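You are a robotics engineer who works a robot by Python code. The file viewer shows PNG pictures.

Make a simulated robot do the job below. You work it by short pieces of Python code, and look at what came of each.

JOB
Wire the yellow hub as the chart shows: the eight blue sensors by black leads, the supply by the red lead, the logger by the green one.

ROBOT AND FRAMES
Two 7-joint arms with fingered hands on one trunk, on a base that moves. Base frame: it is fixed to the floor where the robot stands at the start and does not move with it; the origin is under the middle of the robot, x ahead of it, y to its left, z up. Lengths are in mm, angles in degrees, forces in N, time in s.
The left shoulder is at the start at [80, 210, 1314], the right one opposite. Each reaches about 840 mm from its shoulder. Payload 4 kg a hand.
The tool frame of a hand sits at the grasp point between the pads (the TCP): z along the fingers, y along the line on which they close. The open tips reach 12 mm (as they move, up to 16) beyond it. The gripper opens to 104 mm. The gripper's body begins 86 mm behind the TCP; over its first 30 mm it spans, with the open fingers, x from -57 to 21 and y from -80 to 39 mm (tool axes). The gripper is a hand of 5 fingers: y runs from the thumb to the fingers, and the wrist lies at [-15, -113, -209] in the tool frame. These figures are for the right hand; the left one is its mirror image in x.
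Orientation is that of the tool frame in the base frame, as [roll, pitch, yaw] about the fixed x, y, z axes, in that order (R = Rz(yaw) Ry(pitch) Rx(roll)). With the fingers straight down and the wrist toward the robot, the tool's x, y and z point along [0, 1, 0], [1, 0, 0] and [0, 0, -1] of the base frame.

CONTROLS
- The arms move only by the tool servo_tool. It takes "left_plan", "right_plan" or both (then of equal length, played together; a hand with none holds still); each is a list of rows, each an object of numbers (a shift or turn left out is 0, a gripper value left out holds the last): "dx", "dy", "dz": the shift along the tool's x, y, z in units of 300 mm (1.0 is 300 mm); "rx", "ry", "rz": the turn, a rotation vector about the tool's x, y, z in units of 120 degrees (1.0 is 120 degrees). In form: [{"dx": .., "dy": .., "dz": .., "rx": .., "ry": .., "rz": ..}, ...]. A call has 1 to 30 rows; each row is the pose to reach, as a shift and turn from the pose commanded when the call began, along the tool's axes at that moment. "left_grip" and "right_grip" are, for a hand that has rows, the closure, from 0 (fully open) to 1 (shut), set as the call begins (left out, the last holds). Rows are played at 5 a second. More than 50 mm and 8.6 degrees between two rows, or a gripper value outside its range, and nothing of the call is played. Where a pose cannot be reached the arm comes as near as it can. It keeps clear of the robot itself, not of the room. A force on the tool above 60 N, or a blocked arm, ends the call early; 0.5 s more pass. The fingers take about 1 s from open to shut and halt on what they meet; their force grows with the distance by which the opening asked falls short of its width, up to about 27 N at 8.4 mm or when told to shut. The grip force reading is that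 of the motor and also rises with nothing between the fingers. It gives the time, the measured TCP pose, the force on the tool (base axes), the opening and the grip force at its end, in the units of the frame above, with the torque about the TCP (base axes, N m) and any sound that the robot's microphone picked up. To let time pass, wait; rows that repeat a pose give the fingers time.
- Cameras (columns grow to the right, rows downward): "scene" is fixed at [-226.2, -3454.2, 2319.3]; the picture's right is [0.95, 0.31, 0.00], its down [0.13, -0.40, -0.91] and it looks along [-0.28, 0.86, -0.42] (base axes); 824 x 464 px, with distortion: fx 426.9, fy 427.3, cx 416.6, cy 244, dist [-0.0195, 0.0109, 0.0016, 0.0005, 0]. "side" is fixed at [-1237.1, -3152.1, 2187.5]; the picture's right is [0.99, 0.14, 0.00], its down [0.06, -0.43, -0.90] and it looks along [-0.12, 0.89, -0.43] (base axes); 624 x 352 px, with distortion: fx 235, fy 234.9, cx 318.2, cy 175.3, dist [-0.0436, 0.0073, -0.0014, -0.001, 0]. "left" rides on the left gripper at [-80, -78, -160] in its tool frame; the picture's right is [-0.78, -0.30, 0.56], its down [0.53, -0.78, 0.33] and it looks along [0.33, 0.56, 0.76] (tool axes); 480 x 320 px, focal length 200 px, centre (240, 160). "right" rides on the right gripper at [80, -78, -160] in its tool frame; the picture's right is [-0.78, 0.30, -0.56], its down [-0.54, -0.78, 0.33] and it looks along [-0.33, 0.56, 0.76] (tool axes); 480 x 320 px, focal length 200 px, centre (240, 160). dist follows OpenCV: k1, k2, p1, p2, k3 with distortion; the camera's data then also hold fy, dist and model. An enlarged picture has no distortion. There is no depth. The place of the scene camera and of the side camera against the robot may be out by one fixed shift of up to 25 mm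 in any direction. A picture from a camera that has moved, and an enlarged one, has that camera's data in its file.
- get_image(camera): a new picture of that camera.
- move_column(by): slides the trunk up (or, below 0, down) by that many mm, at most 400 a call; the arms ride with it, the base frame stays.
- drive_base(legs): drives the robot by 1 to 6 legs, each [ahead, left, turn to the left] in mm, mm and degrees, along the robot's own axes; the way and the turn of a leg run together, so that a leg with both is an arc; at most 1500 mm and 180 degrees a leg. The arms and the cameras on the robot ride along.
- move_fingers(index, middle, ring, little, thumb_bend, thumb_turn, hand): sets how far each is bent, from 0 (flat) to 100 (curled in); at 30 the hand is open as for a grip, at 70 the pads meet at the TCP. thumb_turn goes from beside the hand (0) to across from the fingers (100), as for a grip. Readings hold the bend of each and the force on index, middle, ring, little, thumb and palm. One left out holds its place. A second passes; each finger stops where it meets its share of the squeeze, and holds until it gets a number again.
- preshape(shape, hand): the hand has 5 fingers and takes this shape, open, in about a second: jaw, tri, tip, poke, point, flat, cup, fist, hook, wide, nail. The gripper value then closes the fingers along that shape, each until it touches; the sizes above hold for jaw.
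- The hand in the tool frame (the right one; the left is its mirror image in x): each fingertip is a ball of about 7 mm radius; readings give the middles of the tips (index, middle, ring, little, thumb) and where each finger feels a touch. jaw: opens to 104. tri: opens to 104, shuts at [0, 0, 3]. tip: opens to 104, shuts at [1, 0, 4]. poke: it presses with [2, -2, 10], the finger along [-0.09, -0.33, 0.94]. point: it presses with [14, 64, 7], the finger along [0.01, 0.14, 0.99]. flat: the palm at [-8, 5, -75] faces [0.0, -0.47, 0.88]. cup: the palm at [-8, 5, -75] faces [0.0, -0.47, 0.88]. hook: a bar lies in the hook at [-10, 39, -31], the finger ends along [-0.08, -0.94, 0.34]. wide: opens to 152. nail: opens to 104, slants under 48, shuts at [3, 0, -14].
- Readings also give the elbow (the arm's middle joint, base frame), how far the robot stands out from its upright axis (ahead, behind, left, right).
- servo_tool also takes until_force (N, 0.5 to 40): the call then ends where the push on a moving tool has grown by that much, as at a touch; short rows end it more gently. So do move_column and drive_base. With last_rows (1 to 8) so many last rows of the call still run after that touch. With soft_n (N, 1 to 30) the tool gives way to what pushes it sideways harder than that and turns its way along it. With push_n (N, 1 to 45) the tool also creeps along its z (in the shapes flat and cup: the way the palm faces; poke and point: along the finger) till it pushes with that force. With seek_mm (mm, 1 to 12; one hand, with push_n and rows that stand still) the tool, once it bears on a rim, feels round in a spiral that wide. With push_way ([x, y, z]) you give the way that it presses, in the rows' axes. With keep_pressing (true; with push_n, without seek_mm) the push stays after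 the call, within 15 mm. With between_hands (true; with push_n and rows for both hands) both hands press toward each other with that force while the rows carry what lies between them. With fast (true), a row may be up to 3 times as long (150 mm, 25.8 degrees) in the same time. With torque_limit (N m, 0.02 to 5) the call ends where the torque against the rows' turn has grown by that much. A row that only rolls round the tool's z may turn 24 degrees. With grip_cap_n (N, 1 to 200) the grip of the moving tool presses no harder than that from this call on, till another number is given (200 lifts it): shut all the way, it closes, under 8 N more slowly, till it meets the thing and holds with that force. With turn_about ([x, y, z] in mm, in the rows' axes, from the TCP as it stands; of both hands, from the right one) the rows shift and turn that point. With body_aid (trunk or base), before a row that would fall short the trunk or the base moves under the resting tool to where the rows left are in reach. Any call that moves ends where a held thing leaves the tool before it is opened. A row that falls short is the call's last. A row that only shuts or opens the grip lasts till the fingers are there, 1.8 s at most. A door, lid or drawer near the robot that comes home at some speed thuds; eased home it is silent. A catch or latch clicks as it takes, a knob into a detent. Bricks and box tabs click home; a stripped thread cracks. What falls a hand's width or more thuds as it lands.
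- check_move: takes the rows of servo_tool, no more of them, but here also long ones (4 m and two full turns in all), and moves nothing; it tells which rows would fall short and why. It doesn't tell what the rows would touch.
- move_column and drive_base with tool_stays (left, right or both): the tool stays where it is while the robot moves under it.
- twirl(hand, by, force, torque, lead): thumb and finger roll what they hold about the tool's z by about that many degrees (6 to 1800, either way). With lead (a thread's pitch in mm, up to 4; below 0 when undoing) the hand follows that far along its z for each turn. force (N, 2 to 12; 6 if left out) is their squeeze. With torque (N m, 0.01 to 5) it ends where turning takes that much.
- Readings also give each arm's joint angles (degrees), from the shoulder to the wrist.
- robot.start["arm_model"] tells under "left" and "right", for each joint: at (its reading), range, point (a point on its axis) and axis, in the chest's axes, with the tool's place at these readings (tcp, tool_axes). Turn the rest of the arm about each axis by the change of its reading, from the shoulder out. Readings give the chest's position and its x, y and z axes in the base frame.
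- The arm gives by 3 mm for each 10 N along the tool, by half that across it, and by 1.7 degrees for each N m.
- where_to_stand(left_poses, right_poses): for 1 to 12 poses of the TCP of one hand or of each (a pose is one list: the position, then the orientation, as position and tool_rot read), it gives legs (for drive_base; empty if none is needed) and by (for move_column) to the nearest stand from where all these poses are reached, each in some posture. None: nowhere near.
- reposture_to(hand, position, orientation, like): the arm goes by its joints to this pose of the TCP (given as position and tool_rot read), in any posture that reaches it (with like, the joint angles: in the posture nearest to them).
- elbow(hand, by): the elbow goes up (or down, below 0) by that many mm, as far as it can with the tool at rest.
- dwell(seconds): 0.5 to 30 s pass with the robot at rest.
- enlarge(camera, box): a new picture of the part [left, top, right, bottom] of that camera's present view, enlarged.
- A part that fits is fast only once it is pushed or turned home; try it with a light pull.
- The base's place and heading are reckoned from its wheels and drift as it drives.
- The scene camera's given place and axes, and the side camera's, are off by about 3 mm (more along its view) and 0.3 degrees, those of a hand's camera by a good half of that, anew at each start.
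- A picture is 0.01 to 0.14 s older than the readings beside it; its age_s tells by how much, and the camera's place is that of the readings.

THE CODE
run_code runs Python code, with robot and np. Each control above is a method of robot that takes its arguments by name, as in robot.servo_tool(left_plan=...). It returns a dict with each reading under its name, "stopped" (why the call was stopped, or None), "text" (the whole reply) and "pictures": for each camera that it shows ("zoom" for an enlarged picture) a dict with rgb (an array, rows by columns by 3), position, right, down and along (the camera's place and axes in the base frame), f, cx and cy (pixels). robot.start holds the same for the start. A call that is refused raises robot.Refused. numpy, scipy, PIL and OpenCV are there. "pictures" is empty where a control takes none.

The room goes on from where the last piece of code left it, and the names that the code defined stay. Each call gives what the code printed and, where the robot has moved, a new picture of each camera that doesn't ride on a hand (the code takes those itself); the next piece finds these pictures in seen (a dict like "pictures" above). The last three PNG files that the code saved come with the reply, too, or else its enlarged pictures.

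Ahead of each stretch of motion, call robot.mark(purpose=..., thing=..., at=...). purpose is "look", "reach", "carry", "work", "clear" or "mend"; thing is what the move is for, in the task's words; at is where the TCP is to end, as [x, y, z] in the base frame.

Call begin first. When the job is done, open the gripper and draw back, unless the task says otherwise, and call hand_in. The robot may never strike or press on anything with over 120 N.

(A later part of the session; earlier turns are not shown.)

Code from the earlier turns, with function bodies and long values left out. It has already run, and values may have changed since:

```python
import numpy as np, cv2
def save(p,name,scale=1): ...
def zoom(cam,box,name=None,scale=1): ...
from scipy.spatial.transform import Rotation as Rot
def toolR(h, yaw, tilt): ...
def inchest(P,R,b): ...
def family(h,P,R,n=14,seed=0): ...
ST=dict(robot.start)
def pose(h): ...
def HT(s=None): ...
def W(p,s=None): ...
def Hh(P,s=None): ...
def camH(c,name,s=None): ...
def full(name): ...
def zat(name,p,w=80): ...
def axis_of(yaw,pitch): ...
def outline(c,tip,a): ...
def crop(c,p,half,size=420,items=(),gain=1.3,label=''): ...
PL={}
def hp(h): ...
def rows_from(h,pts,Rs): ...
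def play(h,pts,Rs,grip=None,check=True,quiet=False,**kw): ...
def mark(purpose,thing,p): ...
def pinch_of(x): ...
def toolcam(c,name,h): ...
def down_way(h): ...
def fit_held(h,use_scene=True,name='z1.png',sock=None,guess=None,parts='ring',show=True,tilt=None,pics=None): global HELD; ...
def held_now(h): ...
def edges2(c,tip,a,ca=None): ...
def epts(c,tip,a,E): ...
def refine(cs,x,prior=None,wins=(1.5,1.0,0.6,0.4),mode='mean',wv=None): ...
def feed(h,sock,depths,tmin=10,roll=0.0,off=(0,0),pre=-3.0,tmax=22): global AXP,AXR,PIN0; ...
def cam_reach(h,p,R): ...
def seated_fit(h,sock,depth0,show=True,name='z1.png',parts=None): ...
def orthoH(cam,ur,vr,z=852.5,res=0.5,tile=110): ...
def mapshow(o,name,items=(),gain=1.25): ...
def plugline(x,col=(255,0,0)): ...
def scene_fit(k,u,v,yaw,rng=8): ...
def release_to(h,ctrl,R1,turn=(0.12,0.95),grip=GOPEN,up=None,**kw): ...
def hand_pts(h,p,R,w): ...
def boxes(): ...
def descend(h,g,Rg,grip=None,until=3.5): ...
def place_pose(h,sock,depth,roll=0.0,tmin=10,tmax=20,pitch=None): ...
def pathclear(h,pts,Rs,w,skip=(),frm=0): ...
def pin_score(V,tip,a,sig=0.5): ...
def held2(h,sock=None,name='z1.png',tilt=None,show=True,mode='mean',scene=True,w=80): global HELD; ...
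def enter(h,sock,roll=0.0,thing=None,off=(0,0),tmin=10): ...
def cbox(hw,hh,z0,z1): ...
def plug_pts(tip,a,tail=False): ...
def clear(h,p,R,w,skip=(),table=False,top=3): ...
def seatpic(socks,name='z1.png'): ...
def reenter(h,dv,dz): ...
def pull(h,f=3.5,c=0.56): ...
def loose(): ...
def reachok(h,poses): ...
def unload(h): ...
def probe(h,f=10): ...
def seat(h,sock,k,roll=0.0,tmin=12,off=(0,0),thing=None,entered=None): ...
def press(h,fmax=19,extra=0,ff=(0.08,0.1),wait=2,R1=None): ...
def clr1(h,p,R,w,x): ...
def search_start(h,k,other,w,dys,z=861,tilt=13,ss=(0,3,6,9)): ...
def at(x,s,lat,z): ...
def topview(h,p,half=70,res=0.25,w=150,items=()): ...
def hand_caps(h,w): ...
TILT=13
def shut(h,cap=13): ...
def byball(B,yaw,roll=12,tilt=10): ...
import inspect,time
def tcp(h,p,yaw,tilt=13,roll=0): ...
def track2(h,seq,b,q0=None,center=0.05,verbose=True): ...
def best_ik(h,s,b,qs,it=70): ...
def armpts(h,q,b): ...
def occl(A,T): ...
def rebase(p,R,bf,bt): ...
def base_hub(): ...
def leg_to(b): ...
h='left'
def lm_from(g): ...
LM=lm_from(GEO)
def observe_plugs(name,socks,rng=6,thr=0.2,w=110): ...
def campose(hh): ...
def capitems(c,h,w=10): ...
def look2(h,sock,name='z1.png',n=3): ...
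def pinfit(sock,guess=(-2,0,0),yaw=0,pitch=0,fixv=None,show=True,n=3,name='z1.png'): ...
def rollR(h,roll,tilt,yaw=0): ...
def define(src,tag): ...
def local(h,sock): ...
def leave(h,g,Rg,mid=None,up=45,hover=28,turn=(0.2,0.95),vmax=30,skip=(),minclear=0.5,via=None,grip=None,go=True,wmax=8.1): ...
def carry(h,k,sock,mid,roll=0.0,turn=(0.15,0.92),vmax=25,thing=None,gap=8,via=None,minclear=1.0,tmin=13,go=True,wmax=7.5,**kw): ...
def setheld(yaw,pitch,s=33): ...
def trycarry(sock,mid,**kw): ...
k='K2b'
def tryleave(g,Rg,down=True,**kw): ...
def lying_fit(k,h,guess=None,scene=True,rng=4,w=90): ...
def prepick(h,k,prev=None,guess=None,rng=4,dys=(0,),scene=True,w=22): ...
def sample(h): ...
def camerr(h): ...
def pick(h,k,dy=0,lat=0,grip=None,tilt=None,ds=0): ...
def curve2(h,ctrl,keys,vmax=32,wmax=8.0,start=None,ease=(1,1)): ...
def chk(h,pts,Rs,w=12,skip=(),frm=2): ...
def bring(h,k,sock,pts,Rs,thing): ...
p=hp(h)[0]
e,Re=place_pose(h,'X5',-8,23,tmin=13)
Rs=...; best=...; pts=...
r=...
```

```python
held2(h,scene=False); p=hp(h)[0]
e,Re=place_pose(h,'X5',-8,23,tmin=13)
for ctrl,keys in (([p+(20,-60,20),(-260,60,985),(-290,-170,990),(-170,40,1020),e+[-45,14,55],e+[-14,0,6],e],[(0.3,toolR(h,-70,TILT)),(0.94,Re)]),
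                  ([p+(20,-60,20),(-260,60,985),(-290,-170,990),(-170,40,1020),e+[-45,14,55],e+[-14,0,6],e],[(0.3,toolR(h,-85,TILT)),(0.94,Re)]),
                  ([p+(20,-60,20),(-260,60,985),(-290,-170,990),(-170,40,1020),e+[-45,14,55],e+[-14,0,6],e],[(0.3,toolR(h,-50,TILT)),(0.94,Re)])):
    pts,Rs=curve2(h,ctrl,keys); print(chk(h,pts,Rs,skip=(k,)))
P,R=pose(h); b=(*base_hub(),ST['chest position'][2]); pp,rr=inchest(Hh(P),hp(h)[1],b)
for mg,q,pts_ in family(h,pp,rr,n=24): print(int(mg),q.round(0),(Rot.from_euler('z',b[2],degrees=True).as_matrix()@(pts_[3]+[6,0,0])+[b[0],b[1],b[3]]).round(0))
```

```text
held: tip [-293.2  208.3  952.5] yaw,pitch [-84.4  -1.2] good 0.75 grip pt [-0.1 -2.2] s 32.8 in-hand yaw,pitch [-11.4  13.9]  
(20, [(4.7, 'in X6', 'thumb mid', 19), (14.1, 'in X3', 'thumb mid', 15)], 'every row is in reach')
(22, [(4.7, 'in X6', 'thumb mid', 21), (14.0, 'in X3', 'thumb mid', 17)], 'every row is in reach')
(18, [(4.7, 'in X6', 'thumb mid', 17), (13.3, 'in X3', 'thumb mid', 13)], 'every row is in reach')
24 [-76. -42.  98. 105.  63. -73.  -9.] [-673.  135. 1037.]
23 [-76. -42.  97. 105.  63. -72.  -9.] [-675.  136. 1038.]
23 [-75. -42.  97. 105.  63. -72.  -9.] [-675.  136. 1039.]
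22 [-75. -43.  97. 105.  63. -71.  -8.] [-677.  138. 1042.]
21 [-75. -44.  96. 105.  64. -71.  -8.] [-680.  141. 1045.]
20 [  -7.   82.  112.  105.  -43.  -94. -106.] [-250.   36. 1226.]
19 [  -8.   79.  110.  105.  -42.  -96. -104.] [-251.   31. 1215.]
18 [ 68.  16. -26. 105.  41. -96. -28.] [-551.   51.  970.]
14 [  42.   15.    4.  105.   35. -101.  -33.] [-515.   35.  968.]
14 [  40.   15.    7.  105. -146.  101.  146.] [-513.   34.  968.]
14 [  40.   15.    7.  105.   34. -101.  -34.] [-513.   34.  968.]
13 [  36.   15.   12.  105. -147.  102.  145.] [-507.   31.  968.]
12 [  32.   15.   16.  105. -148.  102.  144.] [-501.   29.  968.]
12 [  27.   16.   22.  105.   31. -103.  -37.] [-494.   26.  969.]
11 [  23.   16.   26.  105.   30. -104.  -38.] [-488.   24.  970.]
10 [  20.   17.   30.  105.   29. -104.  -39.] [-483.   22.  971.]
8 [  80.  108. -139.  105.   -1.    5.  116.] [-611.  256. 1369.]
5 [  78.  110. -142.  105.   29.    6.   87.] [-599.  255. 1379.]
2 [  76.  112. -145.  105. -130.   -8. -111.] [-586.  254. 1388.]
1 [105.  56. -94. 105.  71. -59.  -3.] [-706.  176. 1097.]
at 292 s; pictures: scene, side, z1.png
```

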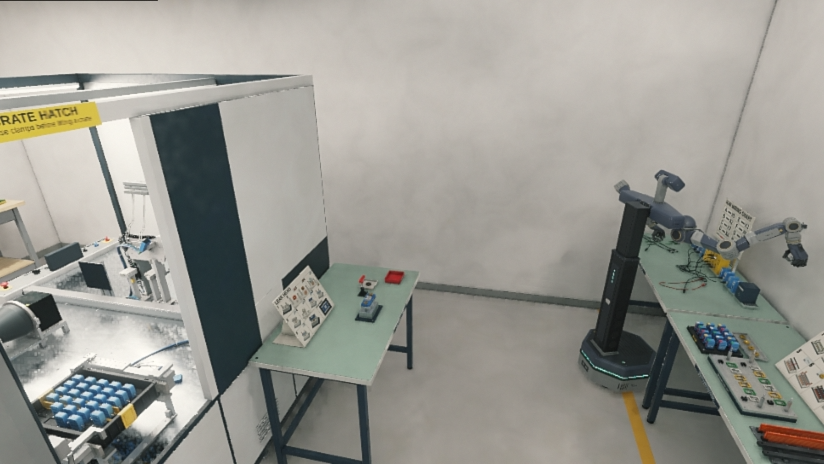

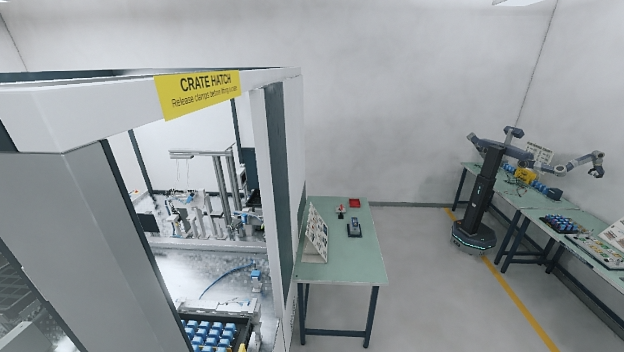

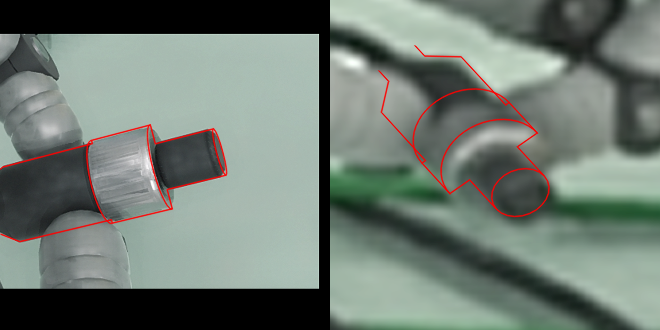

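```python
setheld(-7,12,32); e,Re=place_pose(h,'X5',-12,24,tmin=13); e=e+[0,2.5,2]
ctrl=[p+(20,-60,20),(-260,60,985),(-290,-190,990),(-170,50,1020),e+[-45,16,55],e+[-14,0,6],e]
pts,Rs=curve2(h,ctrl,[(0.3,toolR(h,-65,TILT)),(0.94,Re)],vmax=28)
bring(h,k,'X5',pts,Rs,'black lead plug to hub socket X5')
```

```text
21 [(12.1, 'in X6', 'thumb mid', 20), (18.7, 'in X3', 'thumb mid', 16)] every row is in reach
left t=297.7 pinch [-43.6  55.6 904.1] yaw/tilt/roll [ 11.6   9.2 -23.9] F [ 0.6  0.2 -0.6] T [0.   0.02 0.  ] w 9.1 gf 5.7
   tips [-2.8, 11.5, -13.1] [-2.3, -14.6, -15.6] ff [6.8, 0.0, 0.0, 0.1, 6.7, 0.0] q [ 16  54 -65  68  32 -94 122] elbow [-364.  142. 1081.]
   >> left_touch: [[-3.5, 6.7, -13.3], -, -, -, [-3.4, -7.5, -14.3]] | left joints allow a turn about the tool's z of: [100.0, -70.0]
left X7 [-1.4  1.6] 0.20 | left D [-1.5  1.7] 0.29 | left X6 [-1.4  0.9] 0.26 | left X3 [-2.  -0.7] 0.16 | 
local shift [ 1.5 -1.4]
held: tip [-12.4  53.  898.7] yaw,pitch [-4.3 -2.1] good 0.68 grip pt [2.6 3.7] s 29.3 in-hand yaw,pitch [-9.8 16.5] scene: -3.0 along the ray (score 0.27) unused tip-socket [-12.4  -0.6  -5.9]
at 298 s; pictures: scene, side, z1.png
```

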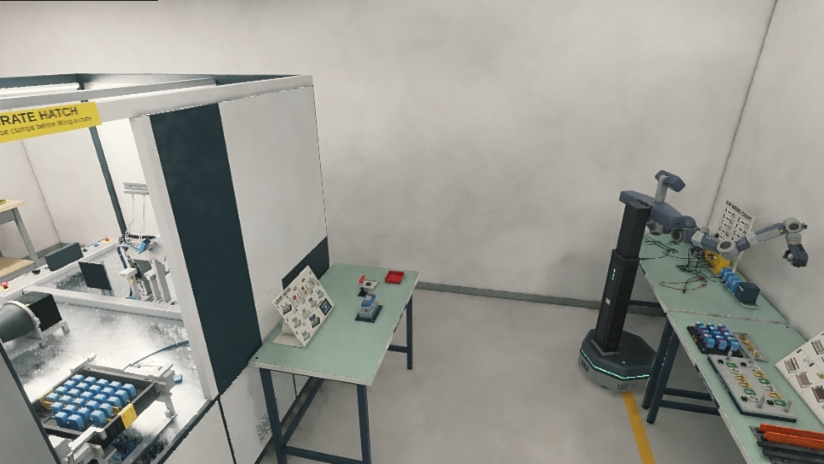

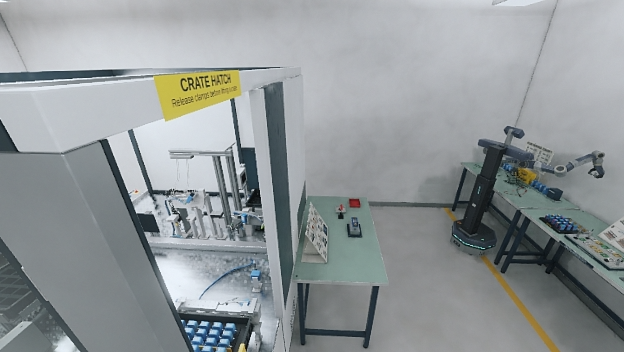

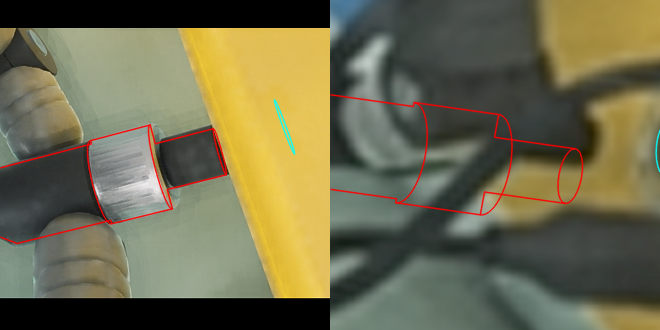

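```python
src=inspect.getsource(held2).replace("ds=np.arange(-3,9.01,0.25)","ds=np.arange(-10,9.01,0.25)"); define(src,'held2')
sh=local(h,'X5'); tip,a=held2(h,'X5',shift=sh)
zs=[zat('scene',LM['X5'],136) for i in range(4)]; cS=camH(zs[0],'scene'); cS['rgb']=np.mean([z['rgb'] for z in zs],0).astype(np.uint8)
th=np.linspace(0,2*np.pi,30); e_=[(LM['X5']+np.c_[0*th,4.8*np.cos(th),4.8*np.sin(th)],(0,255,255))]
save(np.hstack([crop(cS,tip,30,600,gain=2.2),crop(cS,tip,30,600,outline(cS,tip,a)+e_,gain=2.2)]),'z2.png')
```

```text
left X7 [-1.4  1.6] 0.20 | left D [-1.5  1.7] 0.29 | left X6 [-1.4  0.9] 0.26 | left X3 [-2.  -0.7] 0.17 | 
local shift [ 1.5 -1.4]
held: tip [-11.9  53.4 904.7] yaw,pitch [-3.6 -0.7] good 0.46 grip pt [ 0.6 -1.3] s 30.7 in-hand yaw,pitch [-9.8 15. ] scene: -6.0 along the ray (score 0.60) tip-socket [-11.9  -0.3   0.1]
at 298 s; pictures: z1.png, z2.png
```

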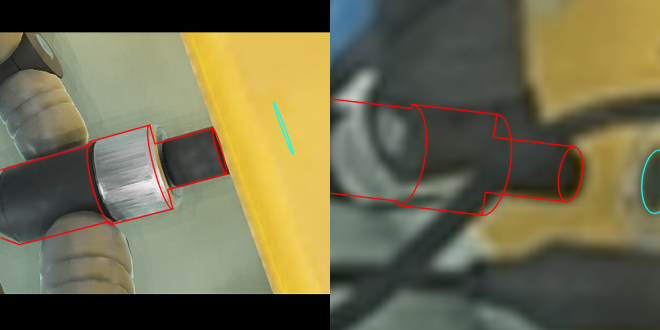

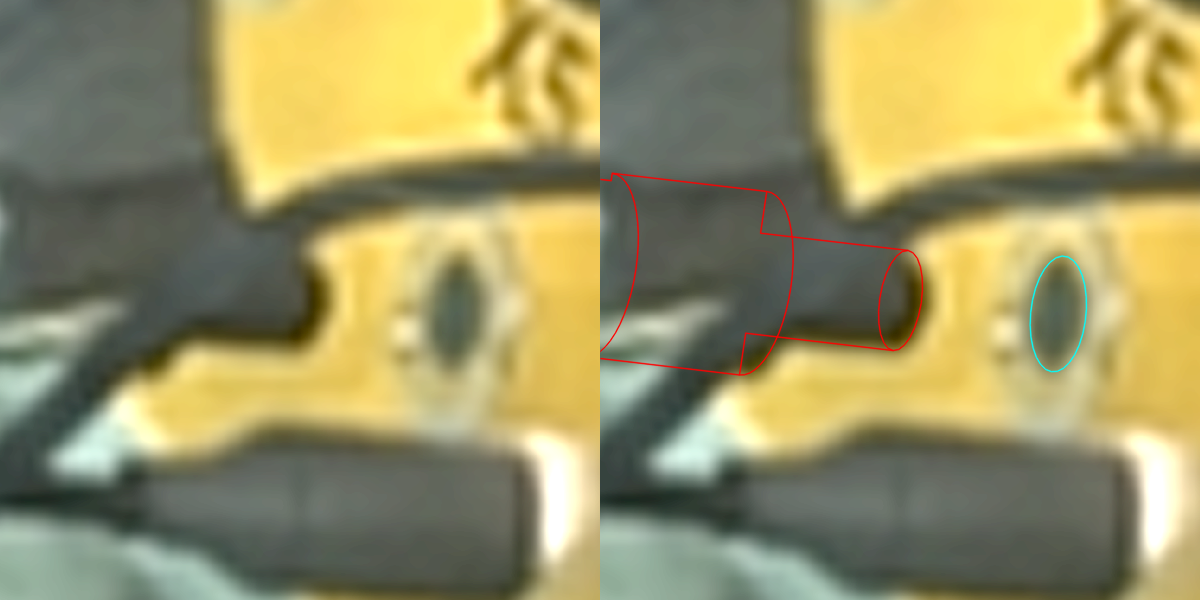

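```python
HELD['tip']=HELD['tip']+1.0*HELD['a']
ok=seat(h,'X5',k,roll=24,tmin=12,thing='black lead plug into hub socket X5')
look2(h,'X5')
```

```text
clearance at home [(5.6, 'in X6', 'thumb mid'), (7.4, 'hub', 'thumb mid'), (19.6, 'chart', 'camera')]
left t=299.8 pinch [-28.6  53.8 905.6] yaw/tilt/roll [ 15.5   9.7 -23.7] F [-2.9  0.3  0. ] T [-0.   -0.05  0.01] w 9.1 gf 12.9
   tips [-4.2, 11.5, -13.7] [-1.9, -13.3, -16.2] ff [10.3, 0.1, 0.0, 0.1, 9.5, 0.0] q [ 12  56 -63  63  32 -94 125] elbow [-355.  131. 1087.]
   >> left_touch: [[-2.7, 6.7, -14.5], -, -, -, [-3.3, -7.4, -14.8]] | left joints allow a turn about the tool's z of: [200.0, -60.0]
depth 4.2 off axis [-0.1  2. ]
left t=303.1 pinch [-17.9  55.1 902.7] yaw/tilt/roll [ 15.6   9.7 -23.5] F [-6.9  1.6  1.4] T [-0.05 -0.08  0.1 ] w 8.1 gf 26.9
   tips [-3.7, 10.2, -13.7] [0.8, -12.1, -17.2] ff [26.1, 0.0, 0.0, 0.1, 26.2, 0.0] q [ 10  57 -62  59  32 -92 124] elbow [-345.  127. 1093.]
   >> left_touch: [[-2.8, 7.2, -13.6], -, -, -, [0.0, -6.9, -15.6]] | left joints allow a turn about the tool's z of: [100.0, -60.0] | heard: snap | stopped in row 12 (left hand): the force on the tool changed by as much as was asked; the commanded pose now lies on the row's line, as far along as the tool got
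depth 14.9 off axis [ 1.2 -0.9]
pull: mean force [ 2.6 -0.1  0.6] moved [-2.5 -2.   1.4] depth 12.4 []
SEATED X5
at 304 s; pictures: scene, side, z1.png
```

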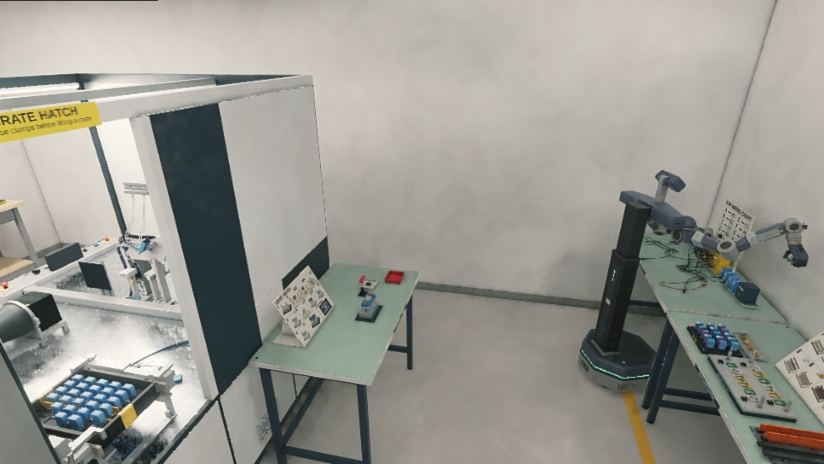

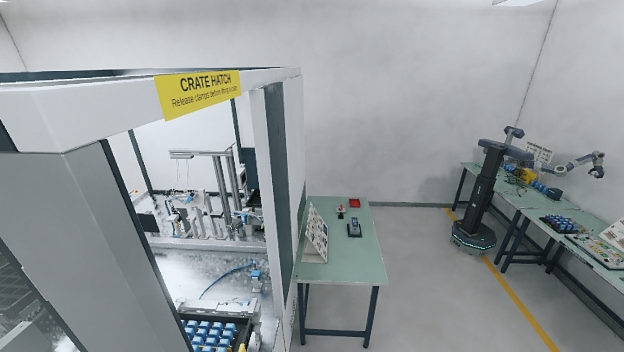

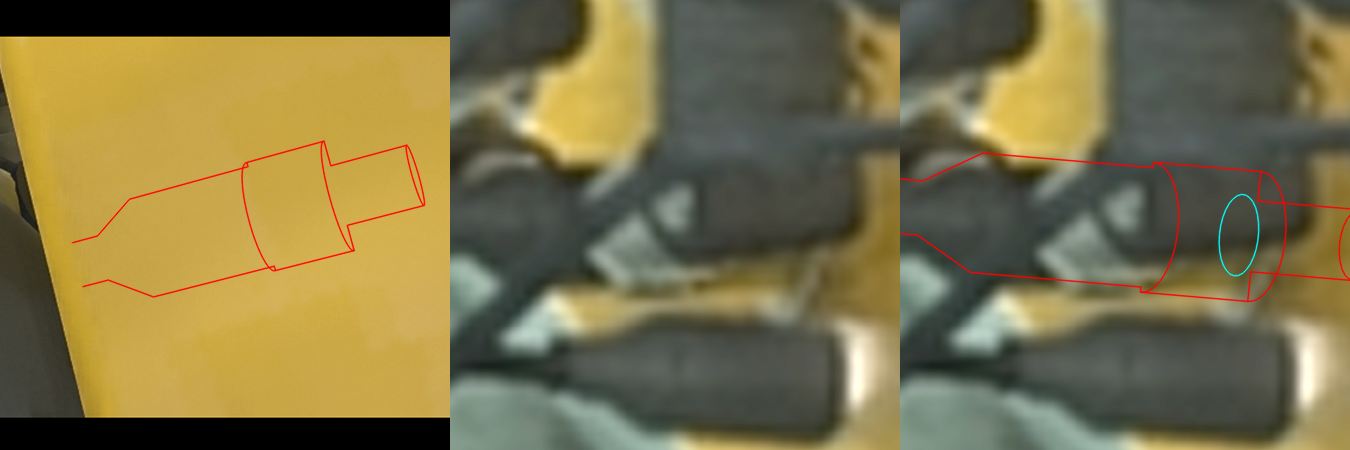

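```python
o=orthoH('scene',(-470,60),(-150,630),res=0.55); mapshow(o,'m1.png',loose())
save(full('left'),'z1.png',2)
```

```text
at 304 s; pictures: m1.png, z1.png
```

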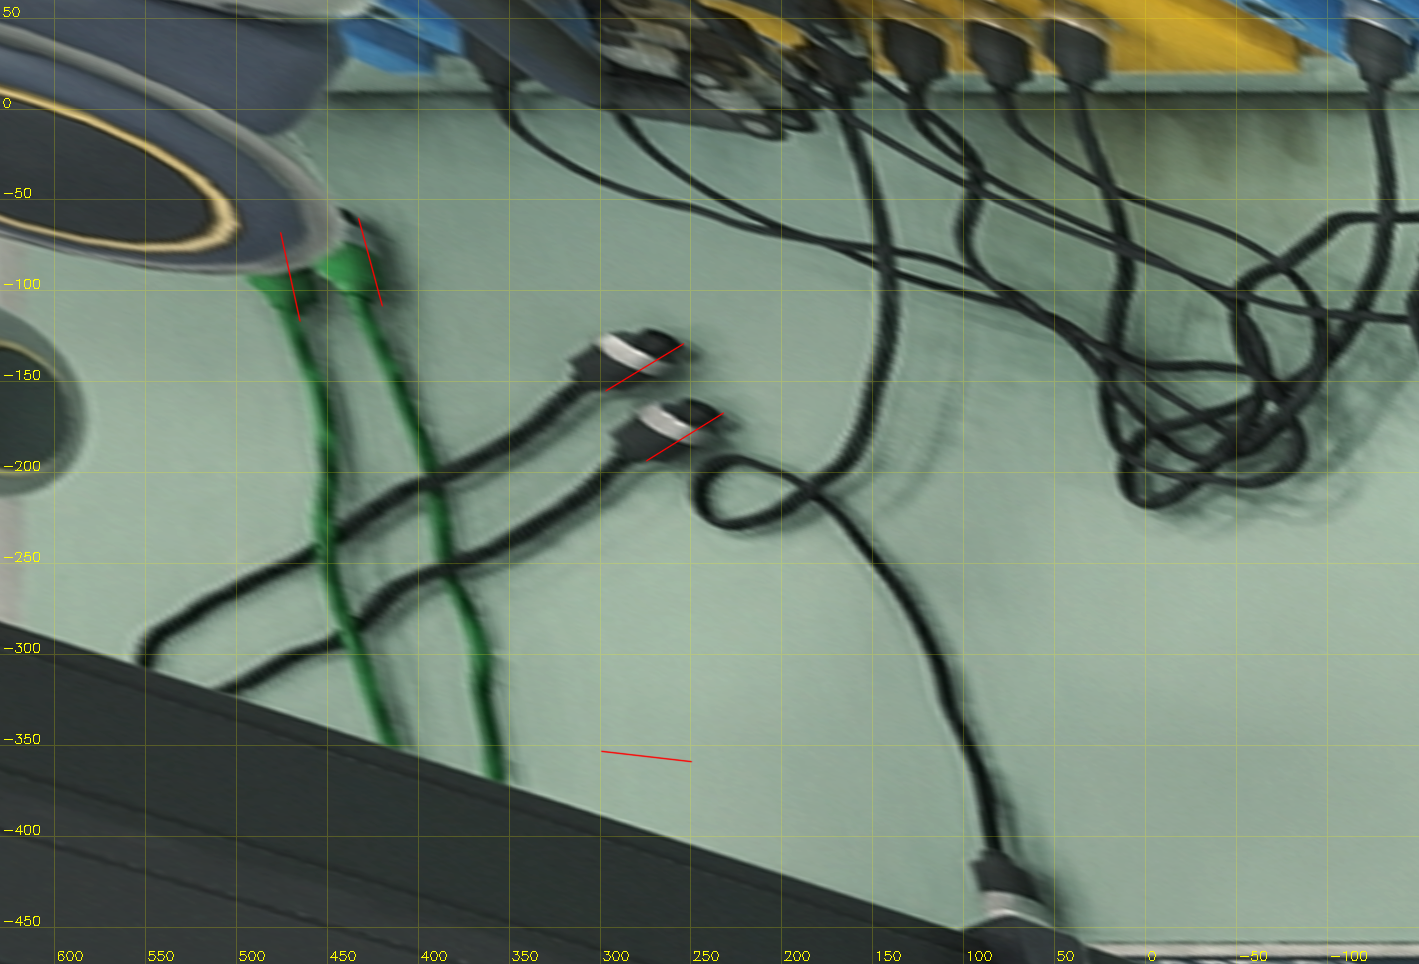

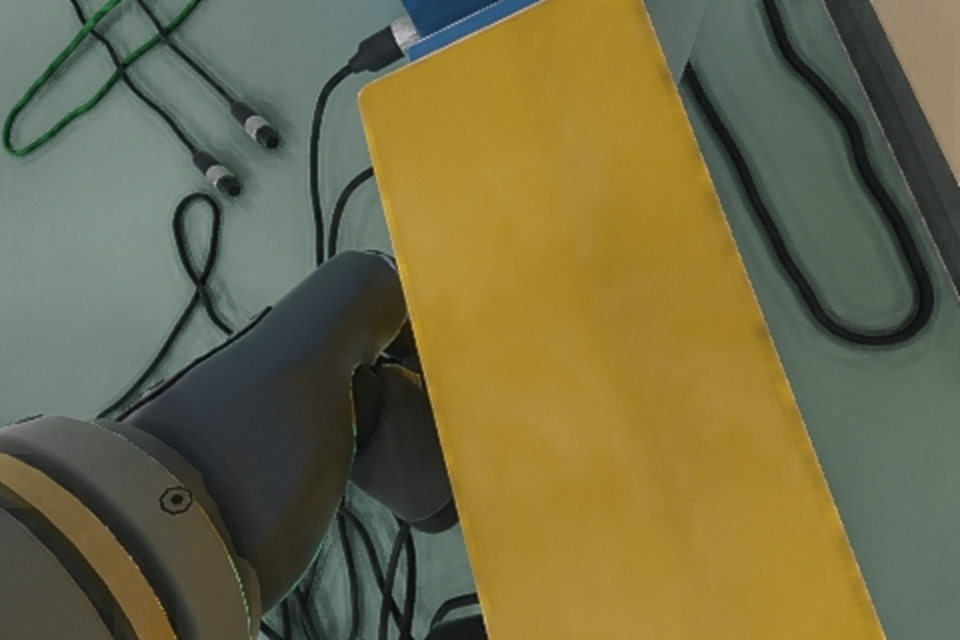

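```python
k='K2a'; x=scene_fit(k,-440,68,-160,rng=14)
c=camH(zat('scene',x[:3],136),'scene'); a=axis_of(x[3],0)
save(np.hstack([crop(c,x[:3],60,500),crop(c,x[:3],60,500,outline(c,x[:3]+25*a,a))]),'z1.png')
g=pinch_of(x)
for m in ([np.array([-140,100,1030.]),g+[60,30,130]],[np.array([-140,140,1000.]),g+[100,90,100]]):
    for turn in ((0.1,0.95),(0.1,0.75)):
        print(turn,tryleave(g,toolR(h,x[3],TILT),mid=m,hover=30,vmax=38,skip=('in X5',),turn=turn,via=[toolR(h,-75,TILT)]))
```

```text
K2a [-435.7   64.3  857.4 -162.6   -0.2] 0.25
(0.1, 0.95) rows 27 path clearance [(19.5, 'K2a', 'thumb tip', 26), (25. every row is in reach
(0.1, 0.75) rows 29
(0.1, 0.95) rows 27 path clearance [(19.5, 'K2a', 'thumb tip', 26), (25. every row is in reach
(0.1, 0.75) rows 29
at 304 s; pictures: scene, side, z1.png
```

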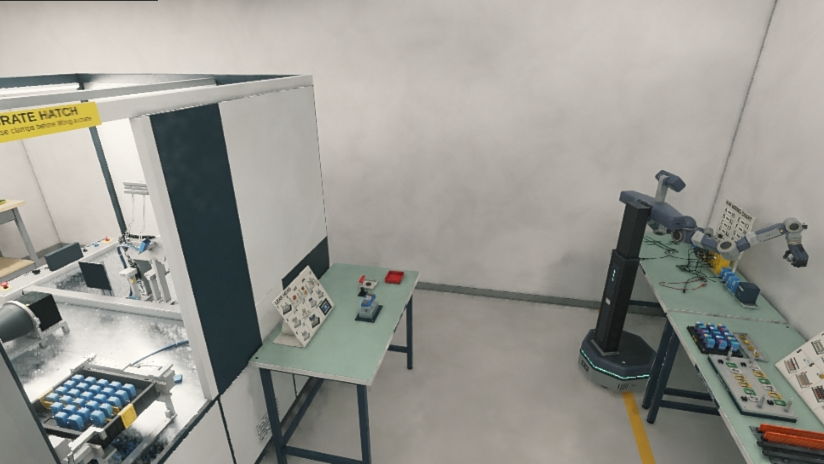

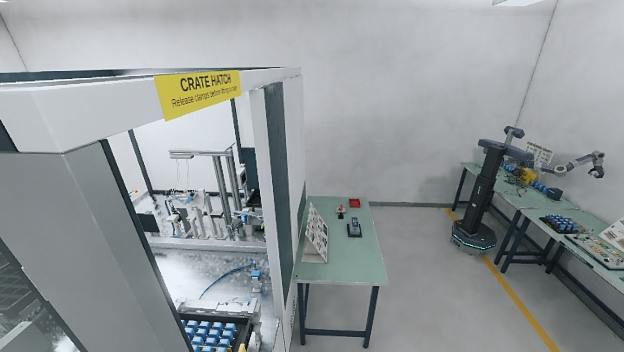

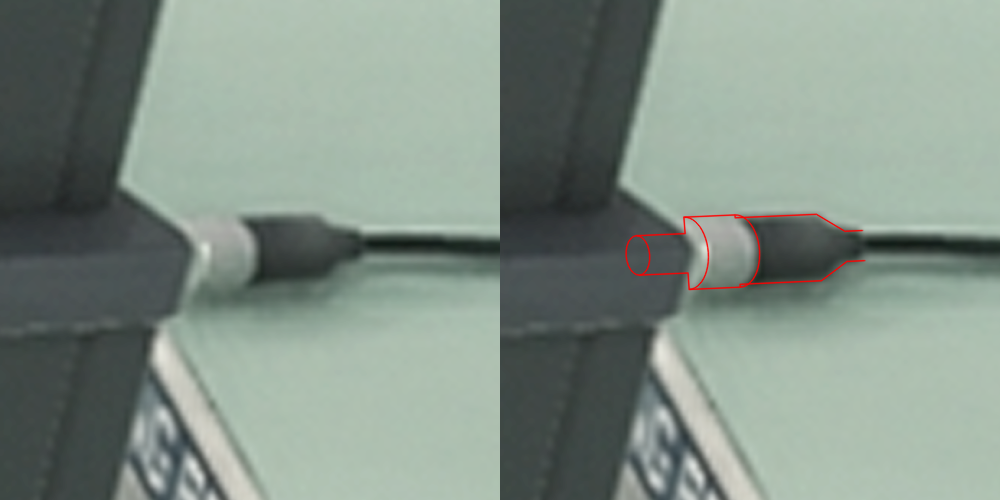

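```python
mark('reach','black lead plug for sensor A',g)
r=leave(h,g,toolR(h,x[3]+6,TILT),mid=[np.array([-130,130,1020.]),g+[90,70,120]],hover=30,vmax=38,skip=('in X5',),turn=(0.1,0.95),via=[toolR(h,-75,TILT)],grip=0.785)
prepick(h,k,'X5',dys=(4,),scene=False,rng=6)
```

```text
rows 26 path clearance [(19.4, 'K2a', 'thumb tip', 25), (25.0, 'hub', 'thumb mid', 1), (30.7, 'in X3', 'thumb mid', 1)]
left t=311.2 pinch [-431.9   69.3  886.4] yaw/tilt/roll [-156.8   12.8    0.3] F [-0.5 -0.3  0.5] T [ 0.04  0.02 -0.02] w 21.8 gf 0.1
   tips [-2.3, 19.6, -13.6] [-2.1, -19.2, -15.5] ff [0.0, 0.0, 0.1, 0.1, 0.1, 0.0] q [ 101   68 -121  110   98  -71  -77] elbow [-713.  212. 1156.]
   >> left joints allow a turn about the tool's z of: [180.0, -50.0]
K2a first fit [-438.5   60.4  857.4 -160.     2. ] 0.44 | hand camera [-438.3   60.6  857.4 -159.6    1.3] good 0.95
footprint 4 [(236.0, 'K1b', 'wrist'), (267.0, 'in X5', 'knuckles'), (272.6, 'in X6', 'knuckles')]
pinch target [-432.6   62.7  857.4]
at 311 s; pictures: scene, side, z1.png
```

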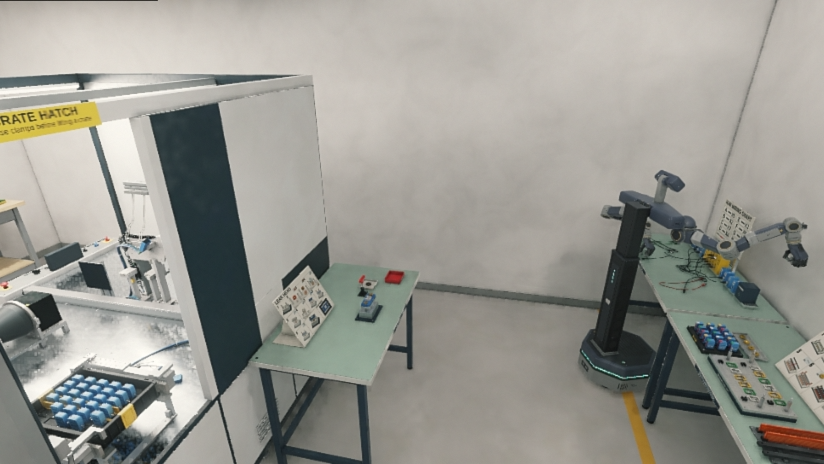

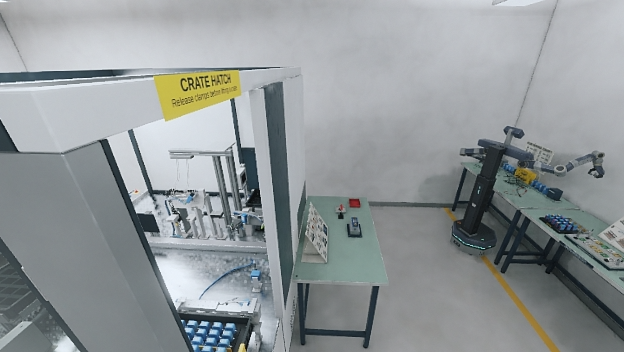

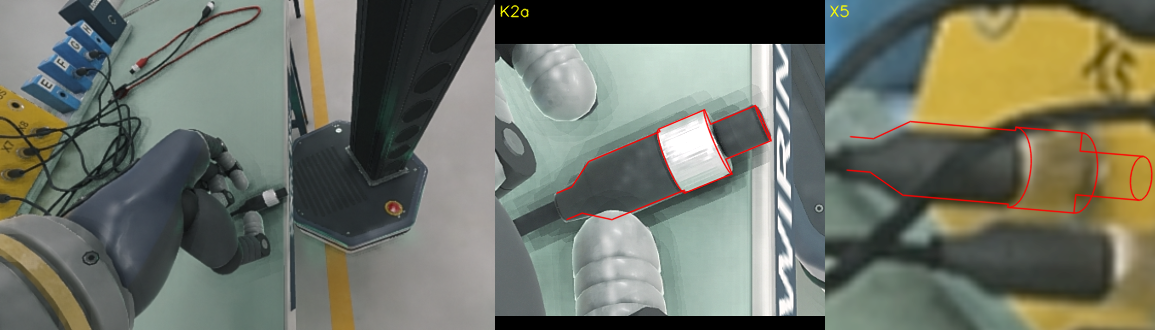

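```python
CUR=k; print(pick(h,k,dy=2))
PL['K1a'][4]=0
o=orthoH('scene',(-470,60),(-150,630),res=0.7); mapshow(o,'m1.png',loose())
```

```text
left t=313.6 pinch [-432.    61.3  859.1] yaw/tilt/roll [-157.1   12.9   -0.3] F [ 0.7 -0.3  1.5] T [-0.01 -0.01 -0.01] w 21.8 gf 0.2
   tips [-3.3, 18.4, -13.9] [-2.1, -19.2, -15.5] ff [0.6, 0.0, 0.1, 0.1, 0.8, 0.1] q [ 100   64 -125  107   94  -69  -77] elbow [-707.  209. 1144.]
   >> left_touch: [[-0.5, 15.9, -6.9], -, -, -, [1.7, -21.1, -7.2]] | left joints allow a turn about the tool's z of: [180.0, -50.0] | stopped in row 9 (left hand): the force on the tool changed by as much as was asked; the commanded pose now lies on the row's line, as far along as the tool got
left t=315.5 pinch [-429.9   61.7  857.6] yaw/tilt/roll [-157.1   12.8   -0.2] F [ 1.3 -0.2  4.2] T [-0.06  0.01  0.04] w 9.8 gf 12.4
   tips [-5.1, 11.3, -13.8] [-3.0, -13.2, -15.7] ff [14.2, 0.0, 0.1, 0.0, 11.0, 0.0] q [ 100   64 -125  107   94  -69  -77] elbow [-706.  209. 1143.]
   >> left_mean force: [0.08, 0.58, 3.66] | left_touch: [[-2.7, 7.4, -13.7], -, -, -, [-2.9, -7.7, -15.2]] | right_mean force: [0.06, -0.46, 0.3] | left joints allow a turn about the tool's z of: [180.0, -50.0]
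held: tip [-460.7   51.   857.5] yaw,pitch [-161.4   -0.4] good 0.82 grip pt [ 0.3 -0.2] s 32.6 in-hand yaw,pitch [-4.2 13.2]  
True
at 316 s; pictures: scene, side, z1.png, m1.png
```

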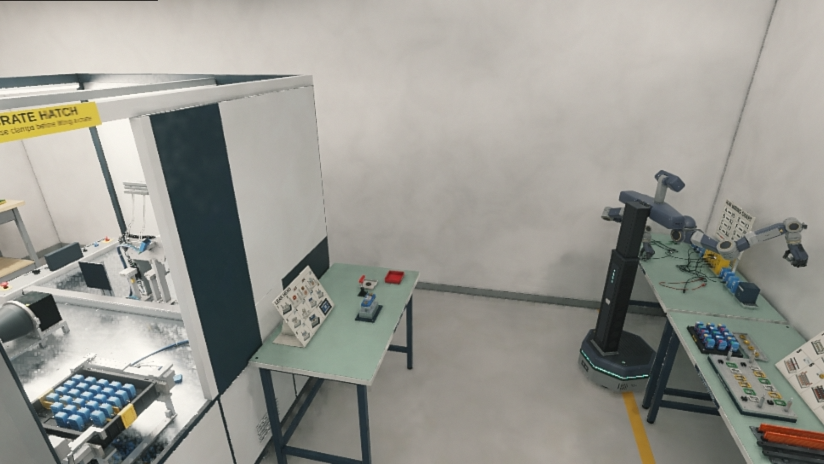

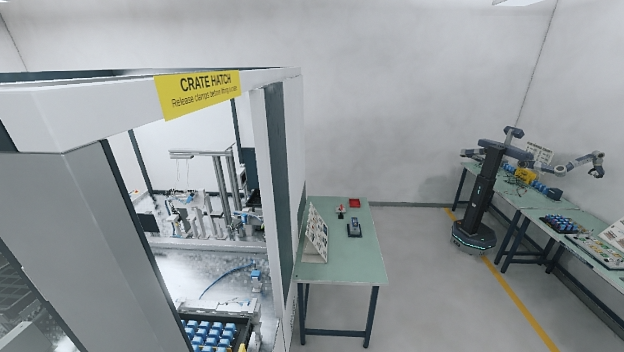

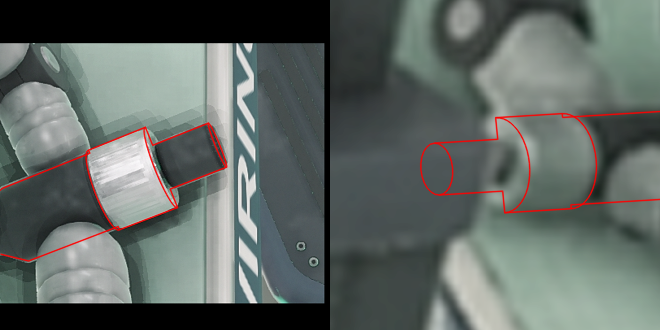

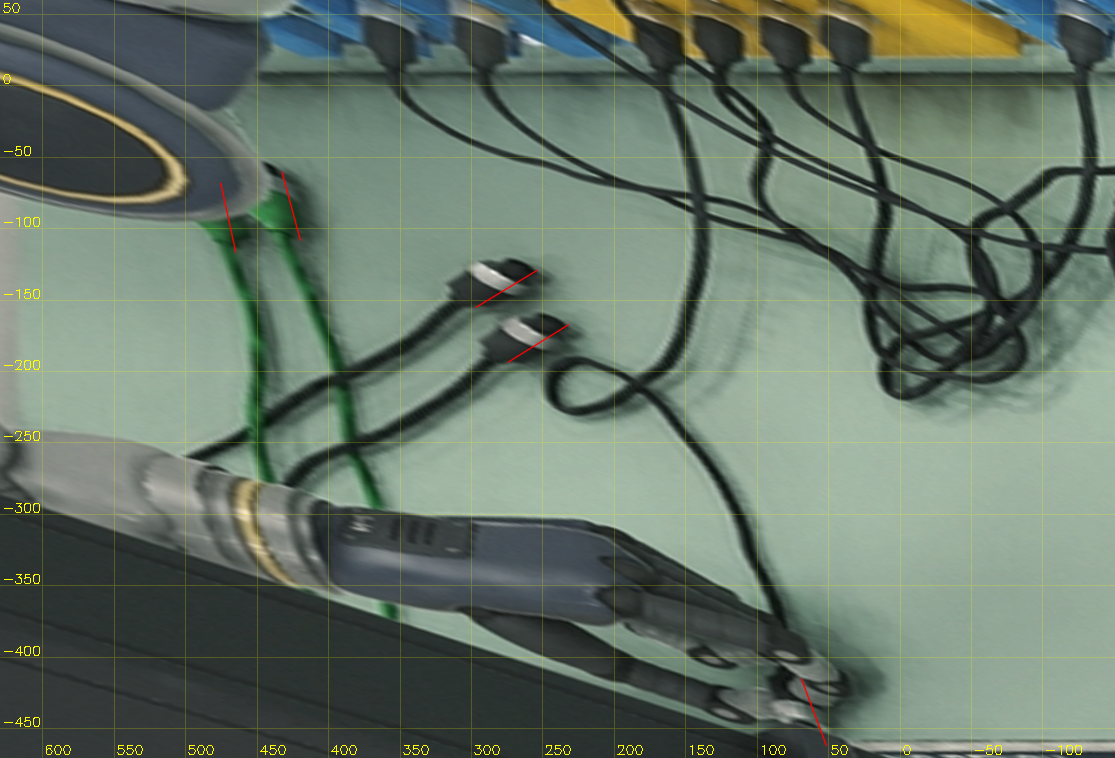

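```python
p=hp(h)[0]; setheld(-2,12,32.5); e,Re=place_pose(h,'A',-9,8,tmin=13); print(reachok(h,[(e+[30,0,0],Re)]))
OPT={}
for nm,mids in (('a',[p+(10,10,110),(-330,200,1010),(-200,400,1020)]),('b',[p+(20,0,110),(-220,100,1000),(-170,380,1020)]),('c',[p+(0,30,110),(-380,400,1000),(-200,450,1010)]),('d',[p+(30,0,100),(-180,60,980),(-130,300,1020)])):
  for keys in ([(0.5,toolR(h,-85,TILT)),(0.93,Re)],[(0.45,toolR(h,-135,TILT)),(0.7,toolR(h,-70,TILT)),(0.96,Re)]):
    ctrl=mids+[e+[-50,0,55],e+[-14,0,6],e]
    pts,Rs=curve2(h,ctrl,keys,vmax=36,wmax=8.3); OPT[nm,len(keys)]=(pts,Rs); print(nm,len(keys),chk(h,pts,Rs,skip=(k,)))
```

```text
every row is in reach
a 2 (24, [(32.1, 'A', 'thumb tip', 23), (35.7, 'B', 'thumb mid', 23)], 'every row is in reach')
a 3 (28, [(32.1, 'A', 'thumb tip', 27), (35.7, 'B', 'thumb mid', 27)], 'every row is in reach')
b 2 (24, [(32.1, 'A', 'thumb tip', 23), (35.7, 'B', 'thumb mid', 23)], 'every row is in reach')
b 3 (28, [(32.1, 'A', 'thumb tip', 27), (35.7, 'B', 'thumb mid', 27)], 'every row is in reach')
c 2 (25, [(32.1, 'A', 'thumb tip', 24), (35.7, 'B', 'thumb mid', 24)], 'every row is in reach')
c 3 (29, [(32.1, 'A', 'thumb tip', 28), (35.7, 'B', 'thumb mid', 28)], 'every row is in reach')
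d 2 (24, [(32.1, 'A', 'thumb tip', 23), (35.7, 'B', 'thumb mid', 23)], 'every row is in reach')
d 3 (28, [(32.1, 'A', 'thumb tip', 27), (35.7, 'B', 'thumb mid', 27)], 'every row is in reach')
at 316 s; pictures: scene, side
```

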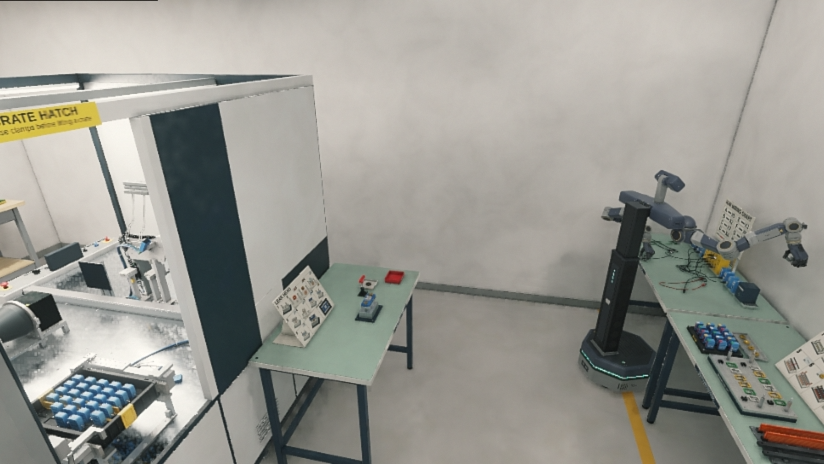

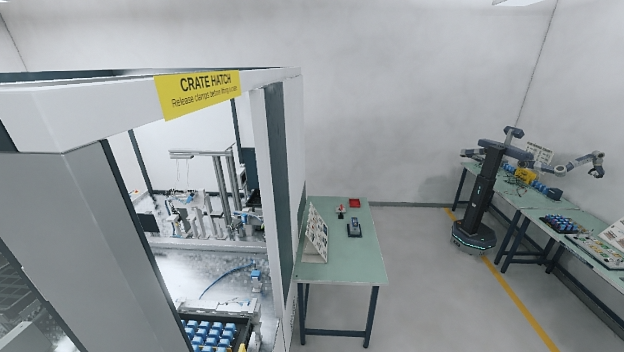

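```python
pts,Rs=OPT['c',2]
bring(h,k,'A',pts,Rs,'black lead plug to sensor A')
o=orthoH('scene',(-470,60),(-150,630),res=0.7); mapshow(o,'m1.png',loose())
```

```text
25 [(32.1, 'A', 'thumb tip', 24), (35.7, 'B', 'thumb mid', 24)] every row is in reach
left t=321.0 pinch [-41.5 357.3 903.7] yaw/tilt/roll [ 3.6 12.4 -8.2] F [ 0.4  0.8 -0.3] T [-0.03  0.    0.  ] w 9.7 gf 6.2
   tips [-2.5, 11.2, -14.1] [-3.2, -13.9, -15.0] ff [5.8, 0.1, 0.0, 0.1, 5.8, 0.0] q [  29   83 -121   39   78  -53  100] elbow [-367.  222. 1240.]
   >> left_touch: [[-3.0, 5.2, -14.1], -, -, -, [-3.7, -8.7, -15.2]] | left joints allow a turn about the tool's z of: [50.0, -20.0]
ledB [-0.2  2. ] | ledA [-0.   1.6] | 
local shift [ 0.1 -1.8]
held: tip [ -8.9 352.6 912.4] yaw,pitch [-4.5 15.4] good 0.55 grip pt [-0.4  0.4] s 33.7 in-hand yaw,pitch [-8.1 -2. ] scene: -9.8 along the ray (score 0.30) tip-socket [-8.9 -6.8  7.9]
at 321 s; pictures: scene, side, z1.png, m1.png
```

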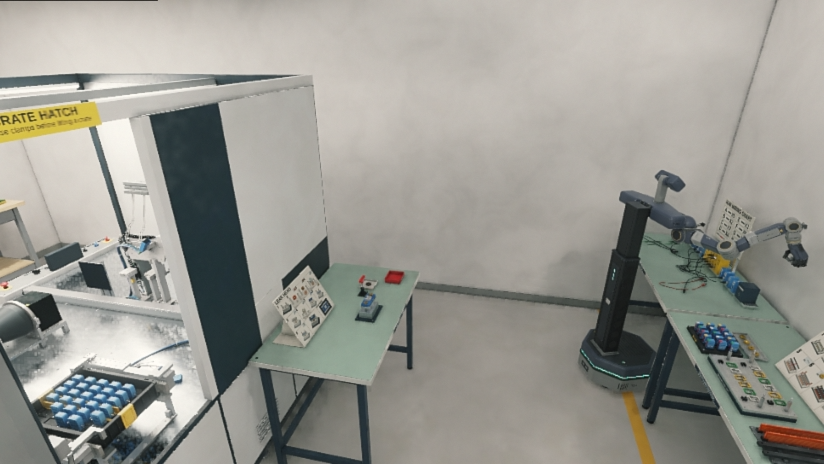

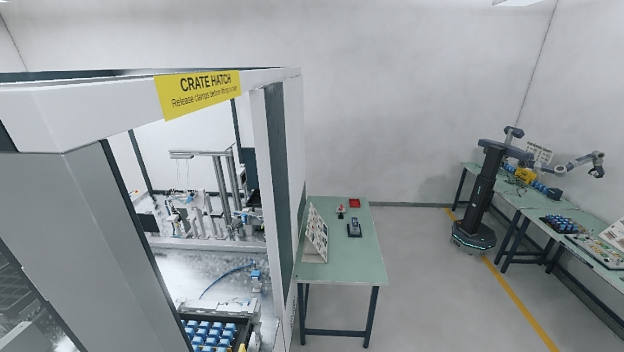

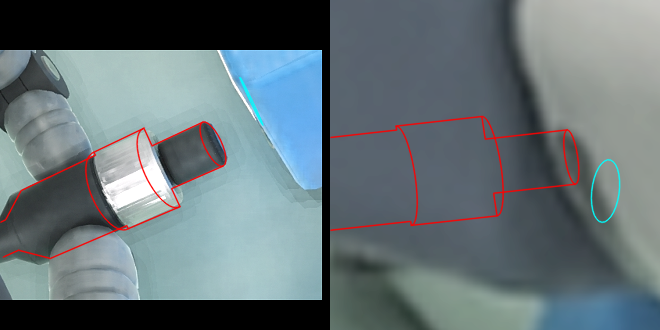

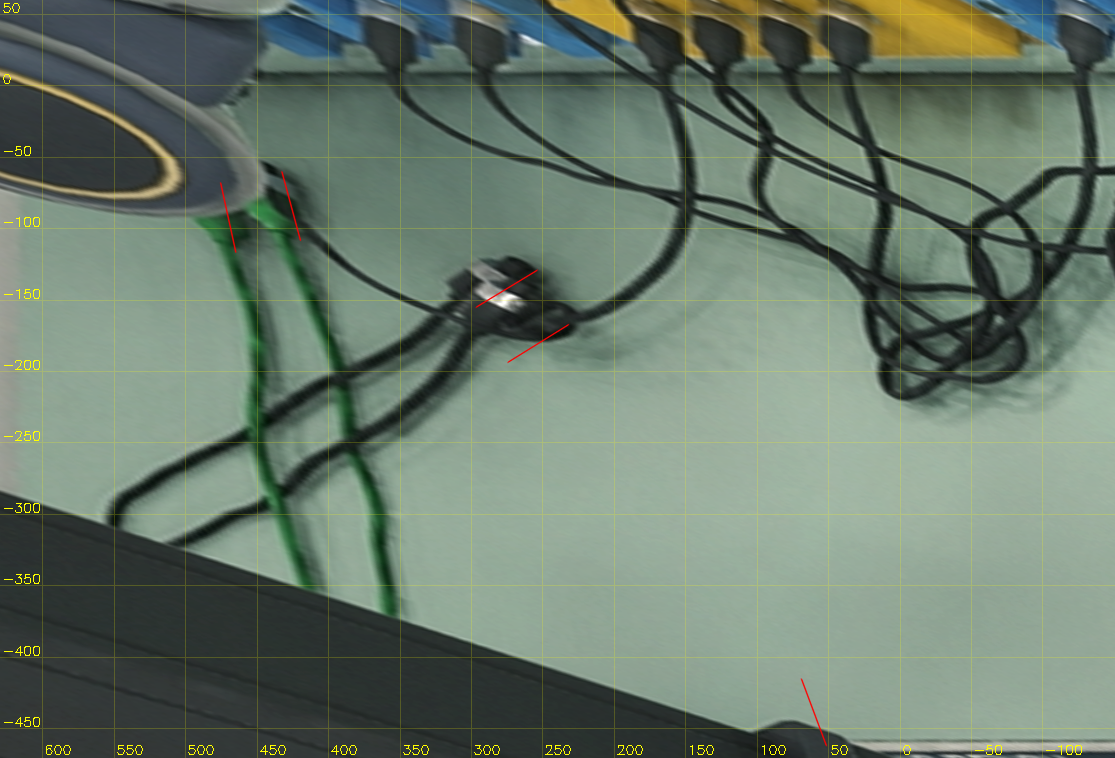

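```python
sh=local(h,'A'); tip,a=held2(h,'A',shift=sh,scene=False)
cs=full('side'); P=W(LM['A'],0); M=np.array([cs['right'],cs['down'],cs['along']]); q=M@(P-np.array(cs['position'])); 
uv=cv2.projectPoints(q[None],np.zeros(3),np.zeros(3),np.array([[cs['f'],0,cs['cx']],[0,cs.get('fy',cs['f']),cs['cy']],[0,0,1.]]),np.array(cs['dist'],float))[0].ravel(); print(uv)
zs=[zoom('side',[int(uv[0]-52),int(uv[1]-29),int(uv[0]+52),int(uv[1]+30)]) for i in range(6)]
cD=dict(zs[0]); O,Rh=HT(0); cD['position']=(np.array(cD['position'])-O)@Rh
for k_ in ('right','down','along'): cD[k_]=np.array(cD[k_])@Rh
cD['rgb']=np.mean([z['rgb'] for z in zs],0).astype(np.uint8)
its=[(LM[s],(0,255,255)) for s in ('A','B','SUPPLY','POWER','X1','X2')]
save(np.hstack([crop(cD,LM['A'],110,600,gain=1.8),crop(cD,LM['A'],110,600,its+outline(cD,tip,a),gain=1.8)]),'z2.png')
```

```text
ledB [-0.2  2. ] | ledA [-0.   1.8] | 
local shift [ 0.1 -1.9]
held: tip [ -8.6 355.3 903. ] yaw,pitch [ 1.  -1.6] good 0.85 grip pt [-0.7 -0.1] s 32.8 in-hand yaw,pitch [-0.5 14.2]  tip-socket [-8.6 -4.1 -1.5]
[502.23873911 166.25778393]
at 321 s; pictures: z1.png, z2.png
```

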